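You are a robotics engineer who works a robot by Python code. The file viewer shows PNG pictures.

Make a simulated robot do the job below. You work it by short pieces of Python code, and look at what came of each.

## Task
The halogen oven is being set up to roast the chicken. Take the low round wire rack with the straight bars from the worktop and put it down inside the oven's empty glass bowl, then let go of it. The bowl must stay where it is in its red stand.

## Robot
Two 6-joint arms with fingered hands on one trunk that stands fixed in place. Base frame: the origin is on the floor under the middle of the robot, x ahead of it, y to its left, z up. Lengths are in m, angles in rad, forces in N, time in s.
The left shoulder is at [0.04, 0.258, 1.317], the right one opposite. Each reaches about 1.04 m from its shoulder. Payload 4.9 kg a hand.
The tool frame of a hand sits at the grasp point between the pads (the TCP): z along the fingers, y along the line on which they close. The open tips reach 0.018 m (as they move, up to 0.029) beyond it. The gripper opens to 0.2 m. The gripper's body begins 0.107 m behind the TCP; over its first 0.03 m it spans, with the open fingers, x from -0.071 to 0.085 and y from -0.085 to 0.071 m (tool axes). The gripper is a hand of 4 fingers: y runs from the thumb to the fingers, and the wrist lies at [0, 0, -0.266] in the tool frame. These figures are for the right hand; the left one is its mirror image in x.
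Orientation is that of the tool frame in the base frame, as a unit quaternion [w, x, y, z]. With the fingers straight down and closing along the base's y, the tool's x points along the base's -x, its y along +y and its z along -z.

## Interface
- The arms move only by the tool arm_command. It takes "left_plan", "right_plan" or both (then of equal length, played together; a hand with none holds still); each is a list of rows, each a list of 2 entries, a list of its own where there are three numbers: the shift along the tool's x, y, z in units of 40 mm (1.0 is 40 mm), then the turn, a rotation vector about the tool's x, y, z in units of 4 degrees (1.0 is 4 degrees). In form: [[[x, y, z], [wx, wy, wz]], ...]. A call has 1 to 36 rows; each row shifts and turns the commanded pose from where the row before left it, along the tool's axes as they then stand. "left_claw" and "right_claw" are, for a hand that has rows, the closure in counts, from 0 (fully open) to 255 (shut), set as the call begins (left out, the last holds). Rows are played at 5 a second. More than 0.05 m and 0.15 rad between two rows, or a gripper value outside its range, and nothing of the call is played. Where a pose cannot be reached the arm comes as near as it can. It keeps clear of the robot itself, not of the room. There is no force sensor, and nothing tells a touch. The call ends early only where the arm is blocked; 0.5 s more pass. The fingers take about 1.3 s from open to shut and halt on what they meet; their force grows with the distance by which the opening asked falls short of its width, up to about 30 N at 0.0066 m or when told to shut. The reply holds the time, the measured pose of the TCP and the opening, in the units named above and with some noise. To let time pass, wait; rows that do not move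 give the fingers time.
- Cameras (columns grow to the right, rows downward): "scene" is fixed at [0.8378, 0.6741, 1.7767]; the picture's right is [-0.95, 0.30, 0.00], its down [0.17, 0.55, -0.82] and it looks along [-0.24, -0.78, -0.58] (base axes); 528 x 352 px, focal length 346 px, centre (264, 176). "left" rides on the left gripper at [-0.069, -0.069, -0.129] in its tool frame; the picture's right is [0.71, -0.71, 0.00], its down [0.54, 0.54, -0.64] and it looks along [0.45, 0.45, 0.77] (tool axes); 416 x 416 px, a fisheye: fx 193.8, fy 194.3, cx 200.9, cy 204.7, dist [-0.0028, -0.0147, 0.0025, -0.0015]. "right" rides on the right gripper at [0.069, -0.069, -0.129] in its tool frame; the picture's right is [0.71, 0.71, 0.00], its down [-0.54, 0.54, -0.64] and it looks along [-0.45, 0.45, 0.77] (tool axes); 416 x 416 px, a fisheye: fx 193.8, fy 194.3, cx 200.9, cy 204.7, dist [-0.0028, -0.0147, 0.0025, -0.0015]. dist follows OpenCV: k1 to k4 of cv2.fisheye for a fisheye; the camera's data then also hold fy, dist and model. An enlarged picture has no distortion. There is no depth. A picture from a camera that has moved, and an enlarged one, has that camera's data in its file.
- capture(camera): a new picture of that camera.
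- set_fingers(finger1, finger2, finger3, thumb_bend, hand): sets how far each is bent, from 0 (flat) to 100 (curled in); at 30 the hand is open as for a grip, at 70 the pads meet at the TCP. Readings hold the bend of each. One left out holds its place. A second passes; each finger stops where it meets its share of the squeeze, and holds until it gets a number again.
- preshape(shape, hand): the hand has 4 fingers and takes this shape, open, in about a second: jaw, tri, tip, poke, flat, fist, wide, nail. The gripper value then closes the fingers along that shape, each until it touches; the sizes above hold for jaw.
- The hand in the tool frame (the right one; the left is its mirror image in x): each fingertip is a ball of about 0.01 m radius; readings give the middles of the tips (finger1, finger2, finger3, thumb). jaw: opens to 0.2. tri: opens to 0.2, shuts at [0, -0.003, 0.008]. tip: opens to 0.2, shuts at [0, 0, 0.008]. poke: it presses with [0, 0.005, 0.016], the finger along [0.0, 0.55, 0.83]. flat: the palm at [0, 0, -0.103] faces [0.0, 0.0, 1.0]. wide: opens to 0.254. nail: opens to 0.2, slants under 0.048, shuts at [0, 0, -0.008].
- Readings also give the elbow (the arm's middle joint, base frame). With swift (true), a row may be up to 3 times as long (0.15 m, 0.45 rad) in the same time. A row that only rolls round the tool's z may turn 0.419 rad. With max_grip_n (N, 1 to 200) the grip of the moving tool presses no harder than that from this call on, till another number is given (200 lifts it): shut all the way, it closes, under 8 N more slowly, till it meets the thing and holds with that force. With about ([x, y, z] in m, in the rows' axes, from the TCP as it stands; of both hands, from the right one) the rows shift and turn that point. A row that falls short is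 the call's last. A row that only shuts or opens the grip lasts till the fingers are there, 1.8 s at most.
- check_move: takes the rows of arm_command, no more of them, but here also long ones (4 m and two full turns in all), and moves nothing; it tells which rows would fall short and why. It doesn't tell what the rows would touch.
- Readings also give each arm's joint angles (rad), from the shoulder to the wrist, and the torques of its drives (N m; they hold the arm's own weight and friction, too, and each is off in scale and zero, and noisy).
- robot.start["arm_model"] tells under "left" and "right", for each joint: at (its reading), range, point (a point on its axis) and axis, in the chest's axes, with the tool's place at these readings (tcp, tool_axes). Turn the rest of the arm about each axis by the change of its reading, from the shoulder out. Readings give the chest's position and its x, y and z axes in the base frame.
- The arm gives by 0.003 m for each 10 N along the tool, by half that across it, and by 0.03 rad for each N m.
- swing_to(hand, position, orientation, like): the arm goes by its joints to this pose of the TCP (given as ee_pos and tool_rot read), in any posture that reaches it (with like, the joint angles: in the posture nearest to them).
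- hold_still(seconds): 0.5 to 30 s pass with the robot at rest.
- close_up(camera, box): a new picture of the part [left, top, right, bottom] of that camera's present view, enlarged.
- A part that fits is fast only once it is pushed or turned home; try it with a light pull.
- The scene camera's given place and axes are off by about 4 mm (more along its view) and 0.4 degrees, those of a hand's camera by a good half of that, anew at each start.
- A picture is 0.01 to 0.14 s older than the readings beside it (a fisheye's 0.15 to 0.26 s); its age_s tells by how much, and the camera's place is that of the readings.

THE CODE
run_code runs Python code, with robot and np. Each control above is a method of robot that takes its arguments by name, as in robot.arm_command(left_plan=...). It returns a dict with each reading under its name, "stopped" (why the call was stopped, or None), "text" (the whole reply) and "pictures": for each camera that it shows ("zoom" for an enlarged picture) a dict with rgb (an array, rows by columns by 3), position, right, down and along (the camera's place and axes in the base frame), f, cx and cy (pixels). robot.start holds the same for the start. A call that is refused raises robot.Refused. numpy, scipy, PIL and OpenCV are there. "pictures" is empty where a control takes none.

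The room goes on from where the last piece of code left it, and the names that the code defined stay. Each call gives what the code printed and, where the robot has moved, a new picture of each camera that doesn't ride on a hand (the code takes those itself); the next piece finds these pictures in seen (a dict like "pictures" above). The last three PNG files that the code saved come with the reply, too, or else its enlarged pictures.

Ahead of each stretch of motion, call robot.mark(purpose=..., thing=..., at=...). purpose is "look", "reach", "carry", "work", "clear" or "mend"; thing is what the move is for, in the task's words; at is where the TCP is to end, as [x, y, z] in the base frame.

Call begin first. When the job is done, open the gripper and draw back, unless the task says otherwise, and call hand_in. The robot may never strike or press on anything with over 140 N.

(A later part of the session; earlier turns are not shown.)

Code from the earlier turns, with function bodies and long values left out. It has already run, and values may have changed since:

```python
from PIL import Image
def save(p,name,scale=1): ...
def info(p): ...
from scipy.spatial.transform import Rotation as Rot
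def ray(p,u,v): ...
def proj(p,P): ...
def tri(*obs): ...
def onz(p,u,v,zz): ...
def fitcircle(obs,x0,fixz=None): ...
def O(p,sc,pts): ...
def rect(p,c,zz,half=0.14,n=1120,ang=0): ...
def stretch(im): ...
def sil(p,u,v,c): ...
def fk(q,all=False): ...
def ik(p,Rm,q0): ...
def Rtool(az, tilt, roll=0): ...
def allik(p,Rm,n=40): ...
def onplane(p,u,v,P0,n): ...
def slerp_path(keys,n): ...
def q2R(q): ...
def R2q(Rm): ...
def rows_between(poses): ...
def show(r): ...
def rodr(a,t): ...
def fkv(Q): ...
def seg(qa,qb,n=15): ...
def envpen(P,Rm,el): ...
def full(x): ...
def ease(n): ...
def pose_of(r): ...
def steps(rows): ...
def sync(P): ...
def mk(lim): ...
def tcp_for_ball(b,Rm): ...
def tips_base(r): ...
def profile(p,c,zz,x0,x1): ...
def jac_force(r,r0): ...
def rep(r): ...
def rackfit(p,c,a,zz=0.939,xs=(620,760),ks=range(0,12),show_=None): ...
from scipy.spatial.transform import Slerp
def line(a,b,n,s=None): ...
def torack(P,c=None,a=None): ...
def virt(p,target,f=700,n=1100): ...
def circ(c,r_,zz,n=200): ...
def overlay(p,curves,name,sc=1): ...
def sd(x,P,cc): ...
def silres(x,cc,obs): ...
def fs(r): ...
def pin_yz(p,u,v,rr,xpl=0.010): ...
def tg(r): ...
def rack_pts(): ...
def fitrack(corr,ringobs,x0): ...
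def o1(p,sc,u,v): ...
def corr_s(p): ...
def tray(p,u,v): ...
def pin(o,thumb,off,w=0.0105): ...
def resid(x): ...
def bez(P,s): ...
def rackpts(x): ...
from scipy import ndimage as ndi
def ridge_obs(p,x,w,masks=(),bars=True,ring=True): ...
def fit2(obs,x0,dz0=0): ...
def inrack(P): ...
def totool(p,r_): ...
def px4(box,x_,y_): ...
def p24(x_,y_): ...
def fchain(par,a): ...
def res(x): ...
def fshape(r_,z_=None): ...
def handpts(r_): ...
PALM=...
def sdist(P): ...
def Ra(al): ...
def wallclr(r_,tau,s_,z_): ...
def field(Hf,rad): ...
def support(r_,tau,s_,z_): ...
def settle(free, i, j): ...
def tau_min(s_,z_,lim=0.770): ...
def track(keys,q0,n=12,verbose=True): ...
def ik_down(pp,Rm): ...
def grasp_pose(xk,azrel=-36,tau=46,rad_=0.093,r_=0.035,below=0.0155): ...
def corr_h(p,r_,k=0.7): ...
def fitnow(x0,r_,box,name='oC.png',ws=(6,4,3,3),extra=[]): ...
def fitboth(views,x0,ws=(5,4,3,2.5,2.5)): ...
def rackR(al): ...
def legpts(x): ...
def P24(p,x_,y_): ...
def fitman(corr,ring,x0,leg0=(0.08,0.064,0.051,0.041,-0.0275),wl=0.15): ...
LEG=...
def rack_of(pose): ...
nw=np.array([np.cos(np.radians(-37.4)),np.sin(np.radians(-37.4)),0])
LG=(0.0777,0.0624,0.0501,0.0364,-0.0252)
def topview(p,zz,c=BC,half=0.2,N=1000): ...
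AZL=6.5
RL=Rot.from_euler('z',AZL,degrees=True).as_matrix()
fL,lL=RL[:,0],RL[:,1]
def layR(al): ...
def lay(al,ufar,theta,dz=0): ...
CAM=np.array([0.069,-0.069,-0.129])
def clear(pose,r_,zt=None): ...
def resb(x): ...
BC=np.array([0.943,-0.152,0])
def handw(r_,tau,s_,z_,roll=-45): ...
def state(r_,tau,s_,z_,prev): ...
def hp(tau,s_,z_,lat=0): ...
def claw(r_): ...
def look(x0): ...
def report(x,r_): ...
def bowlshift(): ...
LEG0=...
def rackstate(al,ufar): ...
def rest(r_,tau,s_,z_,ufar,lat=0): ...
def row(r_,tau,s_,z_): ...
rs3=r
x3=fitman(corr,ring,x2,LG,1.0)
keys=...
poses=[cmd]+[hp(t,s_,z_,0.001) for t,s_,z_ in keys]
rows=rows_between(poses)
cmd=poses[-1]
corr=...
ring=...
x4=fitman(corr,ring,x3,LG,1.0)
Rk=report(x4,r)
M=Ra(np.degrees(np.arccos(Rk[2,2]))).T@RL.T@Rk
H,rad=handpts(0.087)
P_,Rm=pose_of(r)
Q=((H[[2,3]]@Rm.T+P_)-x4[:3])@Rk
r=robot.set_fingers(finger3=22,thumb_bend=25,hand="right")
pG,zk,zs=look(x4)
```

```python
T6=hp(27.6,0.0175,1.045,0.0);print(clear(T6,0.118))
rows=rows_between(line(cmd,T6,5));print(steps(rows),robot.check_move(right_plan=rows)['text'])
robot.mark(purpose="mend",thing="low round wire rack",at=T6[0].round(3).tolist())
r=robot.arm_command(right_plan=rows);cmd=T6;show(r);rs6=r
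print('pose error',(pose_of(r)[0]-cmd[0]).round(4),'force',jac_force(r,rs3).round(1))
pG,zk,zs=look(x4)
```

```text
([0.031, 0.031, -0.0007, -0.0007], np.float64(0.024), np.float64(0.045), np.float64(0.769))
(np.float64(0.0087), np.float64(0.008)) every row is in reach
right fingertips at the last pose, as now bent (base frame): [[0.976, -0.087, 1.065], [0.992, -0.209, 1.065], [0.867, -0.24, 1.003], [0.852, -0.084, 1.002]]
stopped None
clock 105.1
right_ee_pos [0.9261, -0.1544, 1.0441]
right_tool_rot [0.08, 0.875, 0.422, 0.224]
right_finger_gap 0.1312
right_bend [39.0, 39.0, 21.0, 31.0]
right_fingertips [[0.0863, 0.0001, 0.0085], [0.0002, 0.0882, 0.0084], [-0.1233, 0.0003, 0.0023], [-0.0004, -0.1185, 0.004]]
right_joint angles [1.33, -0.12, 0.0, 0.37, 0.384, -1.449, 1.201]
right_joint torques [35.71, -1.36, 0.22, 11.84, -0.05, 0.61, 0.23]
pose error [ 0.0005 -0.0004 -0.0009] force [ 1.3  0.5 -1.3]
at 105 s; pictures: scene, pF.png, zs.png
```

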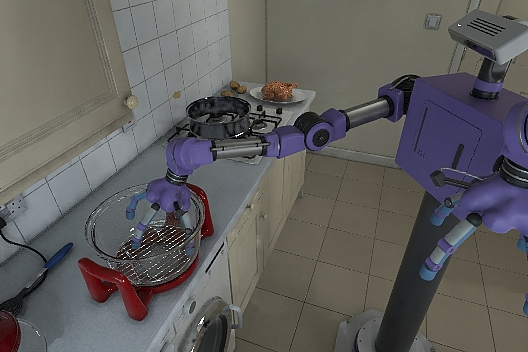

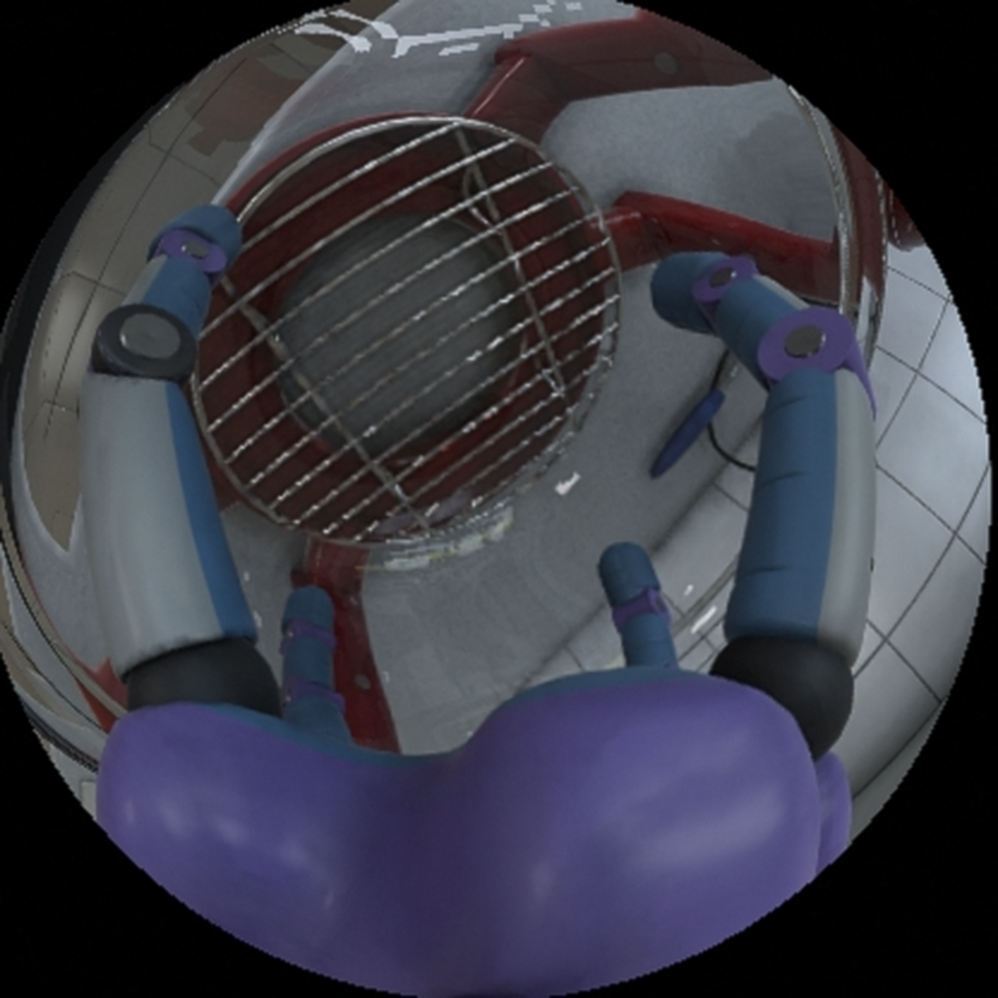

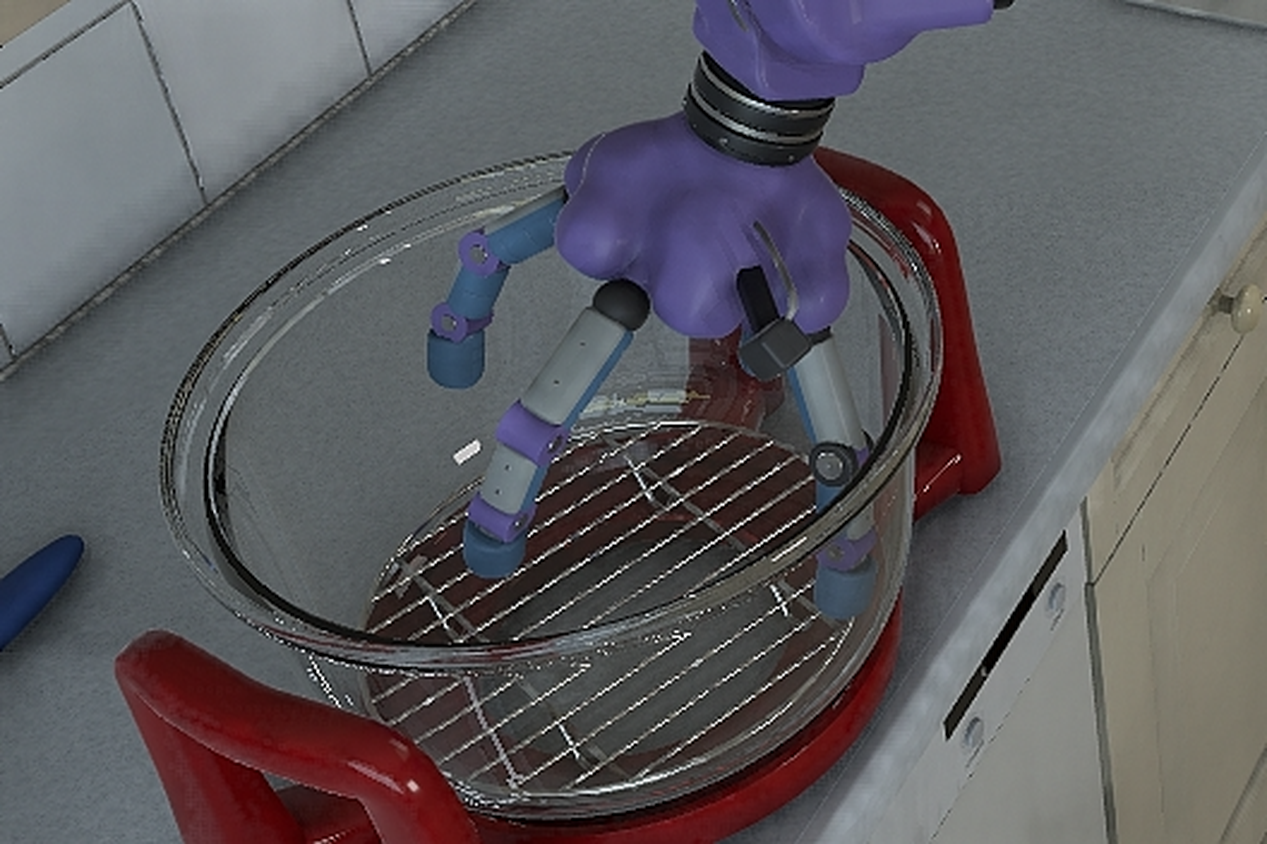

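```python
corr=[(lambda L:(0.058,0.101,-0.003),P24(pG,460,124),1),(lambda L:(-0.058,-0.101,-0.003),P24(pG,428,528),1),(lambda L:(0.058,-0.101,-0.003),P24(pG,571,420),.3),(lambda L:(-0.058,0.101,-0.003),P24(pG,222,275),.3)]
ring=[(P24(pG,*a),1) for a in [(430,119),(360,130),(300,163),(250,212),(197,390),(215,460),(270,520),(350,543),(500,130),(560,168),(603,225),(618,290),(605,365)]]
x0=np.r_[BC[:2],0.957,0,0,np.radians(AZL+20)]
x5=fitman(corr,ring,x0,LG,1.0);report(x5,r)
x6,z6=fitnow(x5,r,[70,35,275,240],name='zk.png',ws=(4,3,3,2.5));Rk=report(x6,r)
print('feet z',(LEG[[2,8,14,20]]@Rk.T+x6[:3])[:,2].round(4))
x7=fitboth([zs],x6,ws=(4,3,2.5,2.5));print(np.degrees(np.arccos(Rot.from_rotvec(x7[3:]).as_matrix()[2,2])))
```

```text
res 0.0017 0.0004
slant 4.0 dip az -46.5 centre [0.0014 0.0024 0.9625]
lowest [ 0.0789 -0.0287  0.9322] min clearance 0.0031 [ 0.079 -0.029  0.932]
tips in rack [[ 0.0588  0.0433  0.1002  0.073 ]
 [ 0.0085 -0.0688  0.1083  0.0694]
 [-0.1242 -0.04    0.0406  0.1305]
 [-0.0498  0.1136  0.0305  0.124 ]]
183 [ 0.9445 -0.1483  0.9616  0.0036  0.006   0.5416] 0.00012 [ 0.007 -0.002  1.   ]
slant 0.4 dip az -15.8 centre [0.002  0.0035 0.9616]
lowest [ 0.0805 -0.0291  0.9358] min clearance 0.0064 [ 0.08  -0.029  0.936]
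tips in rack [[ 0.0588  0.0361  0.1031  0.069 ]
 [ 0.0086 -0.0764  0.1046  0.0769]
 [-0.1248 -0.0435  0.0402  0.1321]
 [-0.0506  0.1105  0.0391  0.1215]]
feet z [0.9363 0.9358 0.9369 0.9364]
108 [ 0.9487 -0.1468  0.9687 -0.004  -0.0447  0.5711] 0.00066 [-0.043 -0.009  0.999]
2.5388080821076997
at 105 s; pictures: zk.png
```

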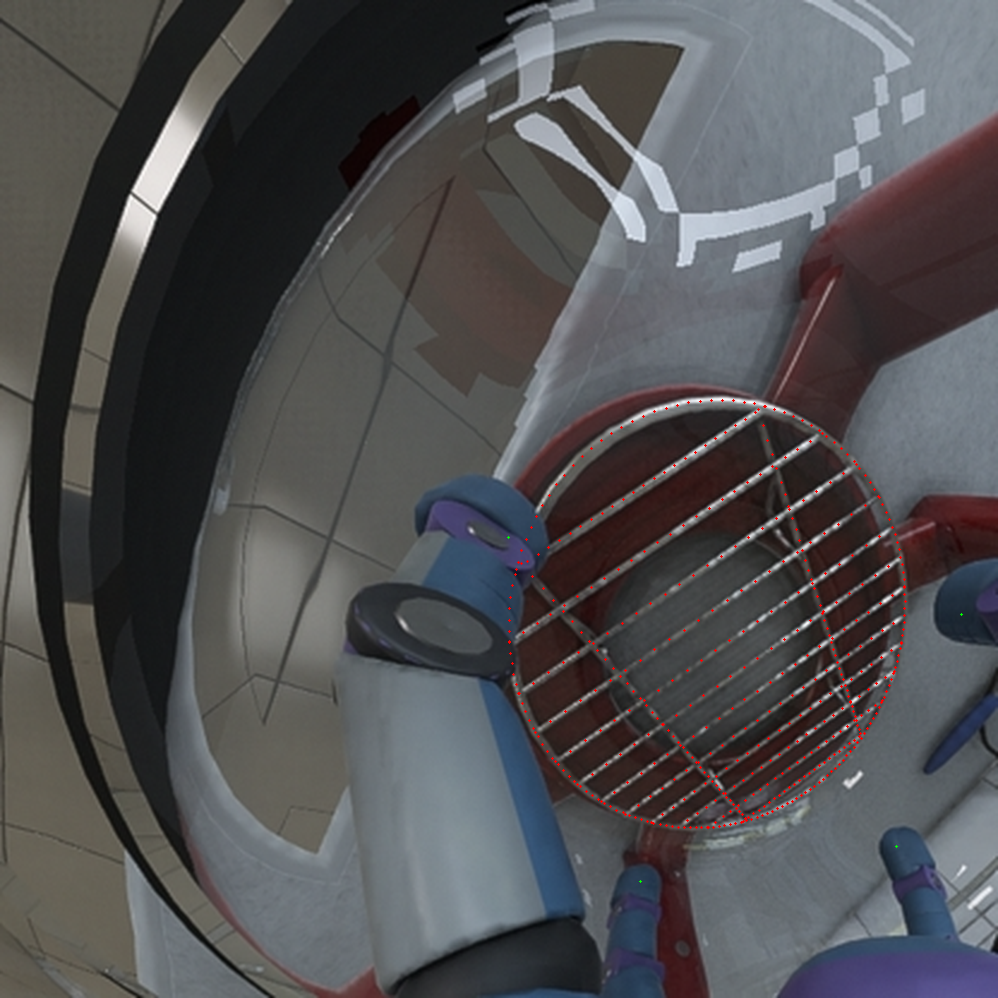

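```python
pend=np.array([0.70,-0.21,1.27]);Rend=Rtool(AZL,42,-45);sl=Slerp([0,1],Rot.from_matrix([cmd[1],Rend]))
p0_=cmd[0];Pb=[p0_,p0_+0.014*fL+[0,0,0.06],p0_+0.02*fL+[0,0,0.15],p0_-0.02*fL+[0,0,0.225],pend]
S=ease(14);poses=[(bez(Pb,s_),sl(np.clip(s_*1.7,0,1)).as_matrix()) for s_ in S];poses[0]=cmd
H,rad=handpts(0.11);HP=np.vstack([H.reshape(-1,3),PALM,[CAM]]);q=np.array(r['right_joint angles']);ok=True
for pose in poses:
    q,e=ik(*pose,q);A=HP@pose[1].T+pose[0];hi=A[A[:,2]>1.29];cup=-((hi-[0.932,-0.3735,0])@nw).max() if len(hi) else 9
    c=clear(pose,0.11);print(pose[0].round(3),c,round(cup,3),round(e,4));ok&=min(c[0])>0.002 and cup>0.05 and e<1e-4
rows=rows_between(poses);print(steps(rows),ok,robot.check_move(right_plan=rows)['text'])
```

```text
[ 0.926 -0.154  1.045] ([0.0366, 0.0366, 0.0068, 0.0068], np.float64(0.024), np.float64(0.045), np.float64(0.769)) 9 0.0
[ 0.927 -0.154  1.053] ([0.0368, 0.0368, 0.0092, 0.0092], np.float64(0.029), np.float64(0.052), np.float64(0.767)) 9 0.0
[ 0.93  -0.153  1.067] ([0.0377, 0.0377, 0.0126, 0.0126], np.float64(0.038), np.float64(0.064), np.float64(0.764)) 9 0.0
[ 0.932 -0.153  1.085] ([0.0445, 0.0445, 0.0167, 0.0167], np.float64(0.052), np.float64(0.079), np.float64(0.76)) 9 0.0
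[ 0.934 -0.153  1.107] ([0.058, 0.0579, 0.0205, 0.0206], np.float64(0.068), np.float64(0.098), np.float64(0.754)) 0.176 0.0
[ 0.933 -0.153  1.133] ([0.08, 0.0797, 0.0249, 0.0252], np.float64(0.088), np.float64(0.12), np.float64(0.746)) 0.147 0.0
[ 0.928 -0.155  1.16 ] ([0.1074, 0.1067, 0.0312, 0.0323], np.float64(0.109), np.float64(0.144), np.float64(0.734)) 0.131 0.0
[ 0.917 -0.157  1.187] ([0.137, 0.1356, 0.0386, 0.0405], np.float64(0.13), np.float64(0.167), np.float64(0.717)) 0.131 0.0
[ 0.9   -0.161  1.212] ([0.1655, 0.1626, 0.0502, 0.0522], np.float64(0.15), np.float64(0.188), np.float64(0.694)) 0.093 0.0
[ 0.874 -0.167  1.233] ([0.187, 0.1822, 0.0668, 0.0673], np.float64(0.172), np.float64(0.21), np.float64(0.671)) 0.083 0.0
[ 0.842 -0.174  1.249] ([0.1999, 0.1942, 0.0833, 0.0833], np.float64(0.188), np.float64(0.226), np.float64(0.641)) 0.093 0.0
[ 0.804 -0.184  1.26 ] ([0.2043, 0.2004, 0.0945, 0.0945], np.float64(0.199), np.float64(0.237), np.float64(0.606)) 0.118 0.0
[ 0.764 -0.194  1.267] ([0.2056, 0.2049, 0.1008, 0.1008], np.float64(0.206), np.float64(0.244), np.float64(0.568)) 0.144 0.0
[ 0.727 -0.203  1.269] ([0.2076, 0.2076, 0.1035, 0.1035], np.float64(0.213), np.float64(0.247), np.float64(0.533)) 0.167 0.0
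[ 0.7  -0.21  1.27] ([0.2081, 0.2081, 0.1064, 0.1043], np.float64(0.22), np.float64(0.251), np.float64(0.507)) 0.184 0.0
(np.float64(0.0416), np.float64(0.04)) True every row is in reach
right fingertips at the last pose, as now bent (base frame): [[0.744, -0.144, 1.304], [0.759, -0.266, 1.304], [0.647, -0.304, 1.21], [0.632, -0.134, 1.211]]
at 105 s; pictures: scene
```

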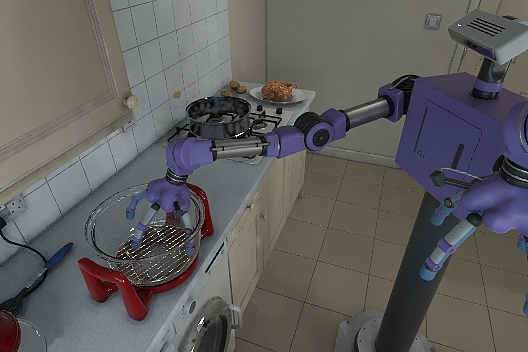

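```python
robot.mark(purpose="clear",thing="low round wire rack",at=pend.round(3).tolist())
r=robot.arm_command(right_plan=rows,right_claw=0);cmd=poses[-1];show(r)
zs=robot.close_up(camera="scene",box=[60,165,255,325])['pictures']['zoom'];save(zs,'zs.png',2.4)
s_now=robot.capture(camera="scene")['pictures']['scene']['rgb'];s_ref=robot.start['pictures']['scene']['rgb']
W=Image.new('RGB',(1440,1140))
for i,im in enumerate((s_ref,s_now)): W.paste(Image.fromarray(im).crop((0,70,320,352)).resize((720,634),Image.LANCZOS),(720*i,0))
a=ndi.gaussian_filter(s_ref.astype(float),(0.7,0.7,0));b=ndi.gaussian_filter(s_now.astype(float),(0.7,0.7,0));b*=a.mean()/b.mean()
W.paste(Image.fromarray(np.clip(np.abs(a-b)*5,0,255).astype(np.uint8)).resize((759,506)),(0,634));W.save('cmp.png')
pH=corr_h(robot.capture(camera="right")['pictures']['right'],r);overlay(pH,[(rackpts(x6)[::3],'red')],'pH.png',2.4)
```

```text
stopped None
clock 108.5
right_ee_pos [0.6997, -0.2114, 1.2706]
right_tool_rot [0.117, 0.84, 0.407, 0.34]
right_finger_gap 0.1997
right_bend [30.0, 30.0, 30.0, 30.0]
right_fingertips [[0.1093, -0.0003, 0.0073], [0.0002, 0.1093, 0.0074], [-0.1096, -0.0009, 0.0087], [0.0, -0.1101, 0.0082]]
right_joint angles [0.888, -0.091, 0.0, 1.887, 1.216, -2.789, 1.937]
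right_joint torques [25.83, -0.95, 0.13, 6.12, 0.06, 0.4, 0.25]
at 108 s; pictures: scene, zs.png, cmp.png, pH.png
```

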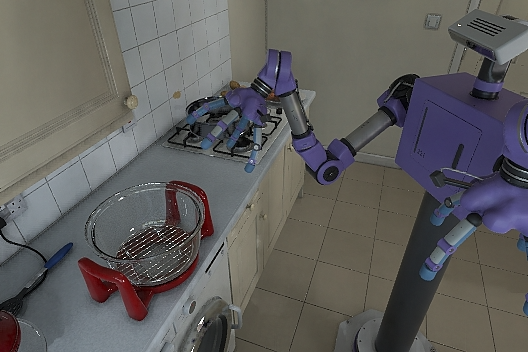

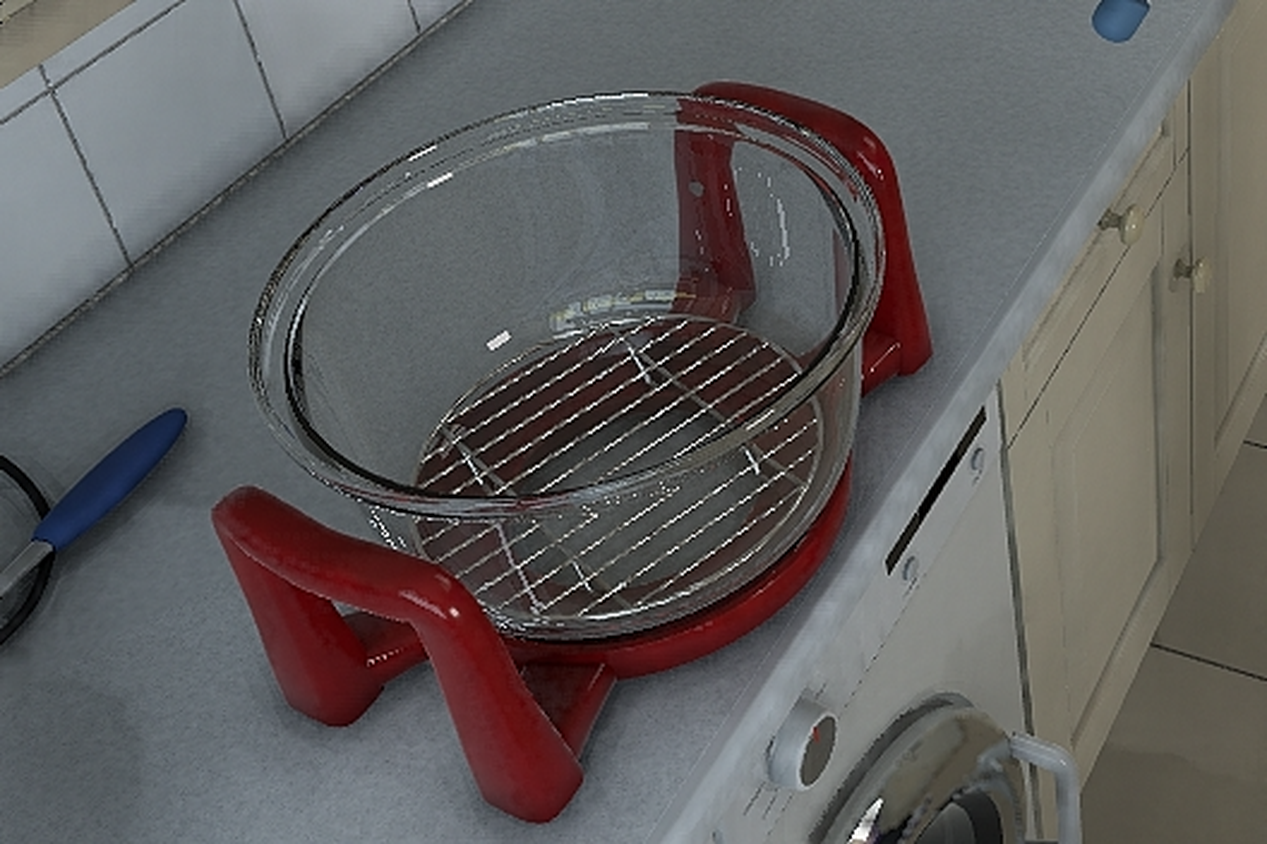

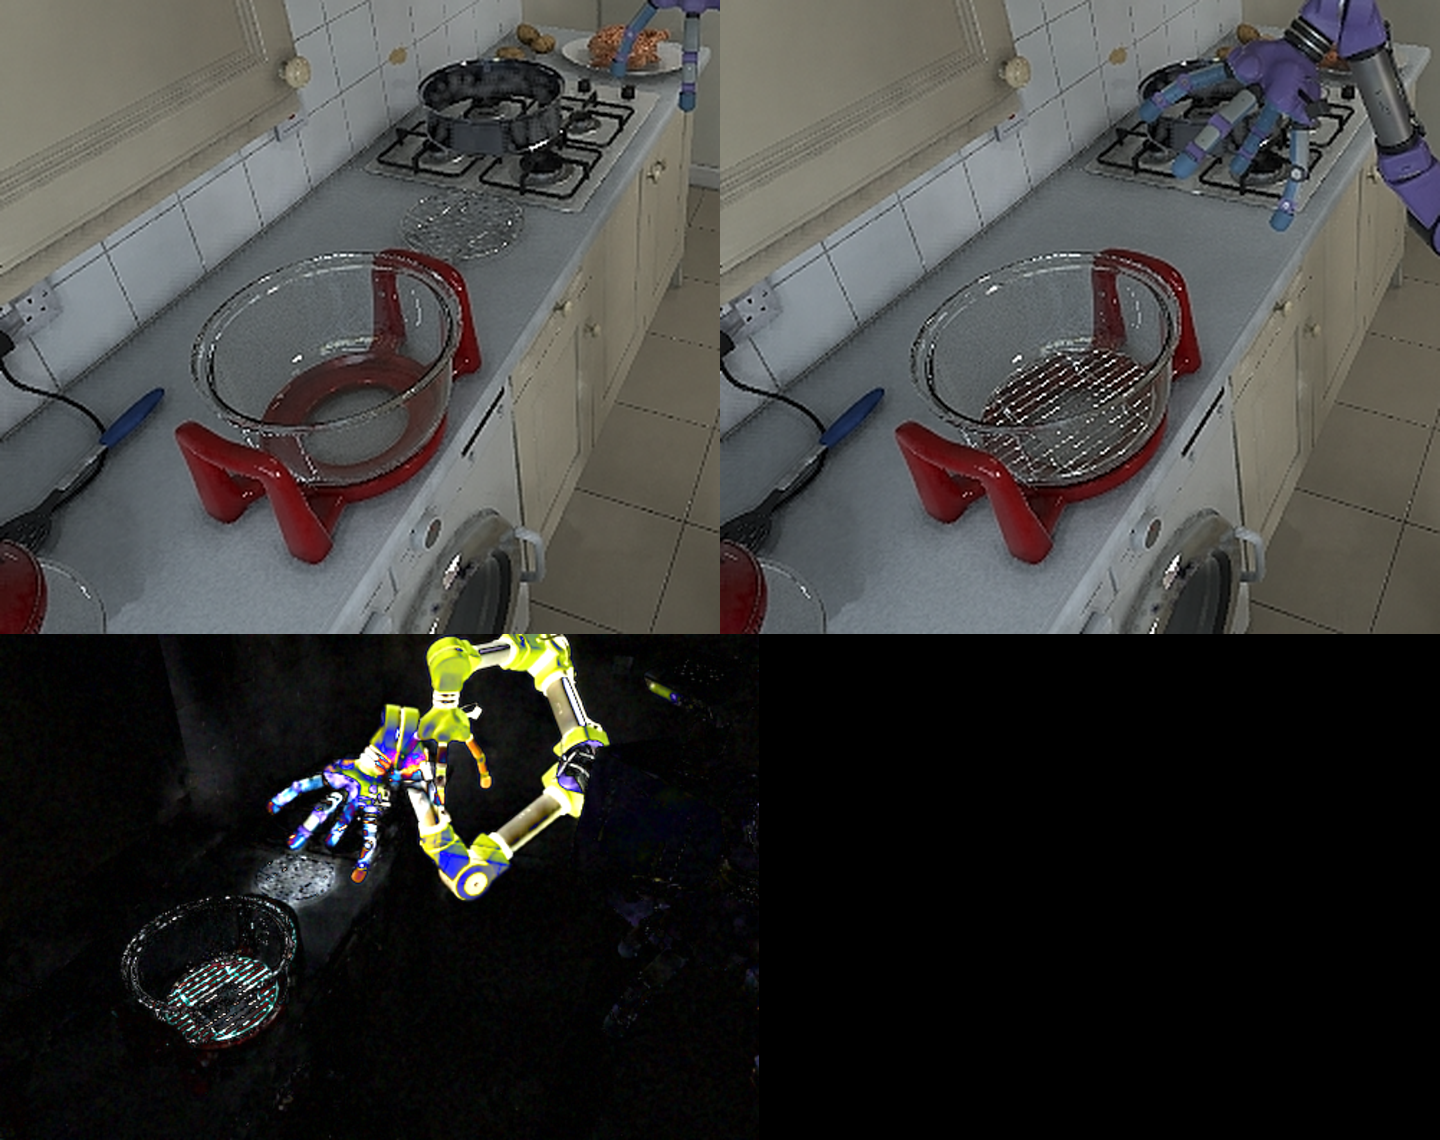

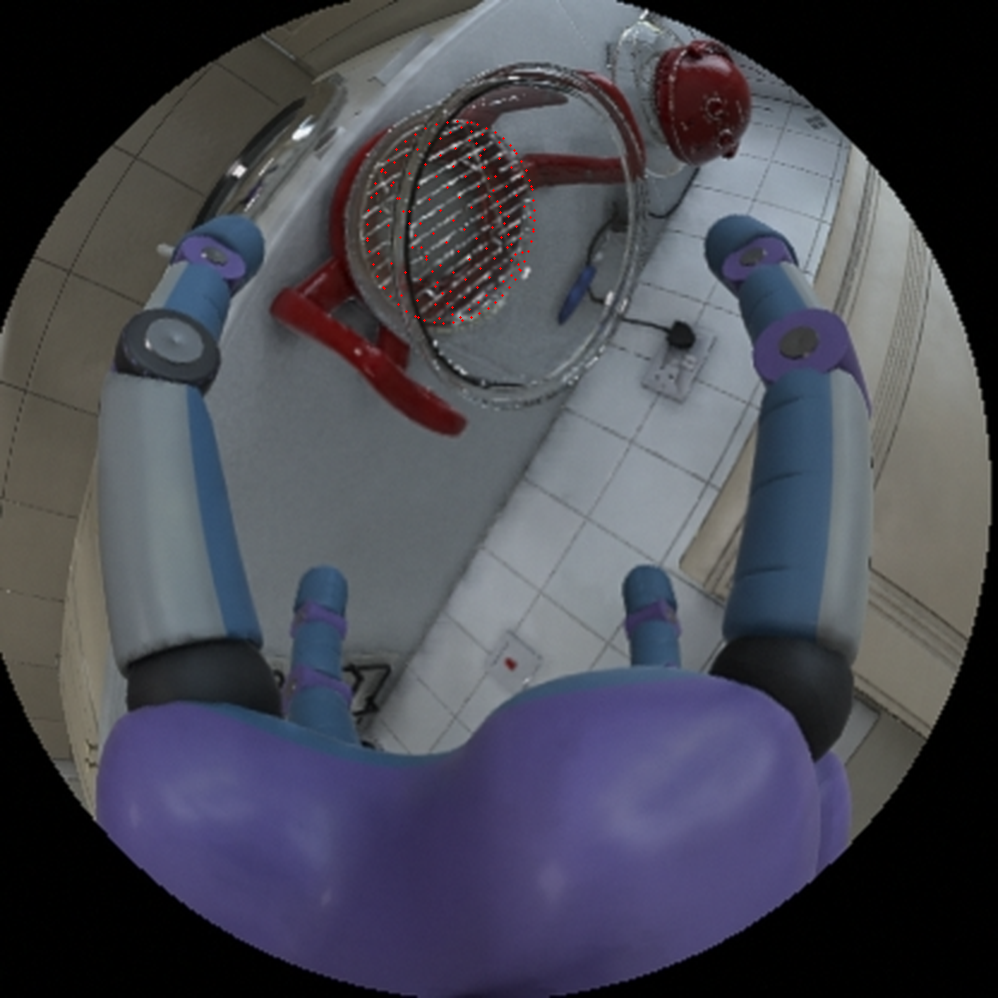

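Request:
hand_in()

```text
Handed in.
```

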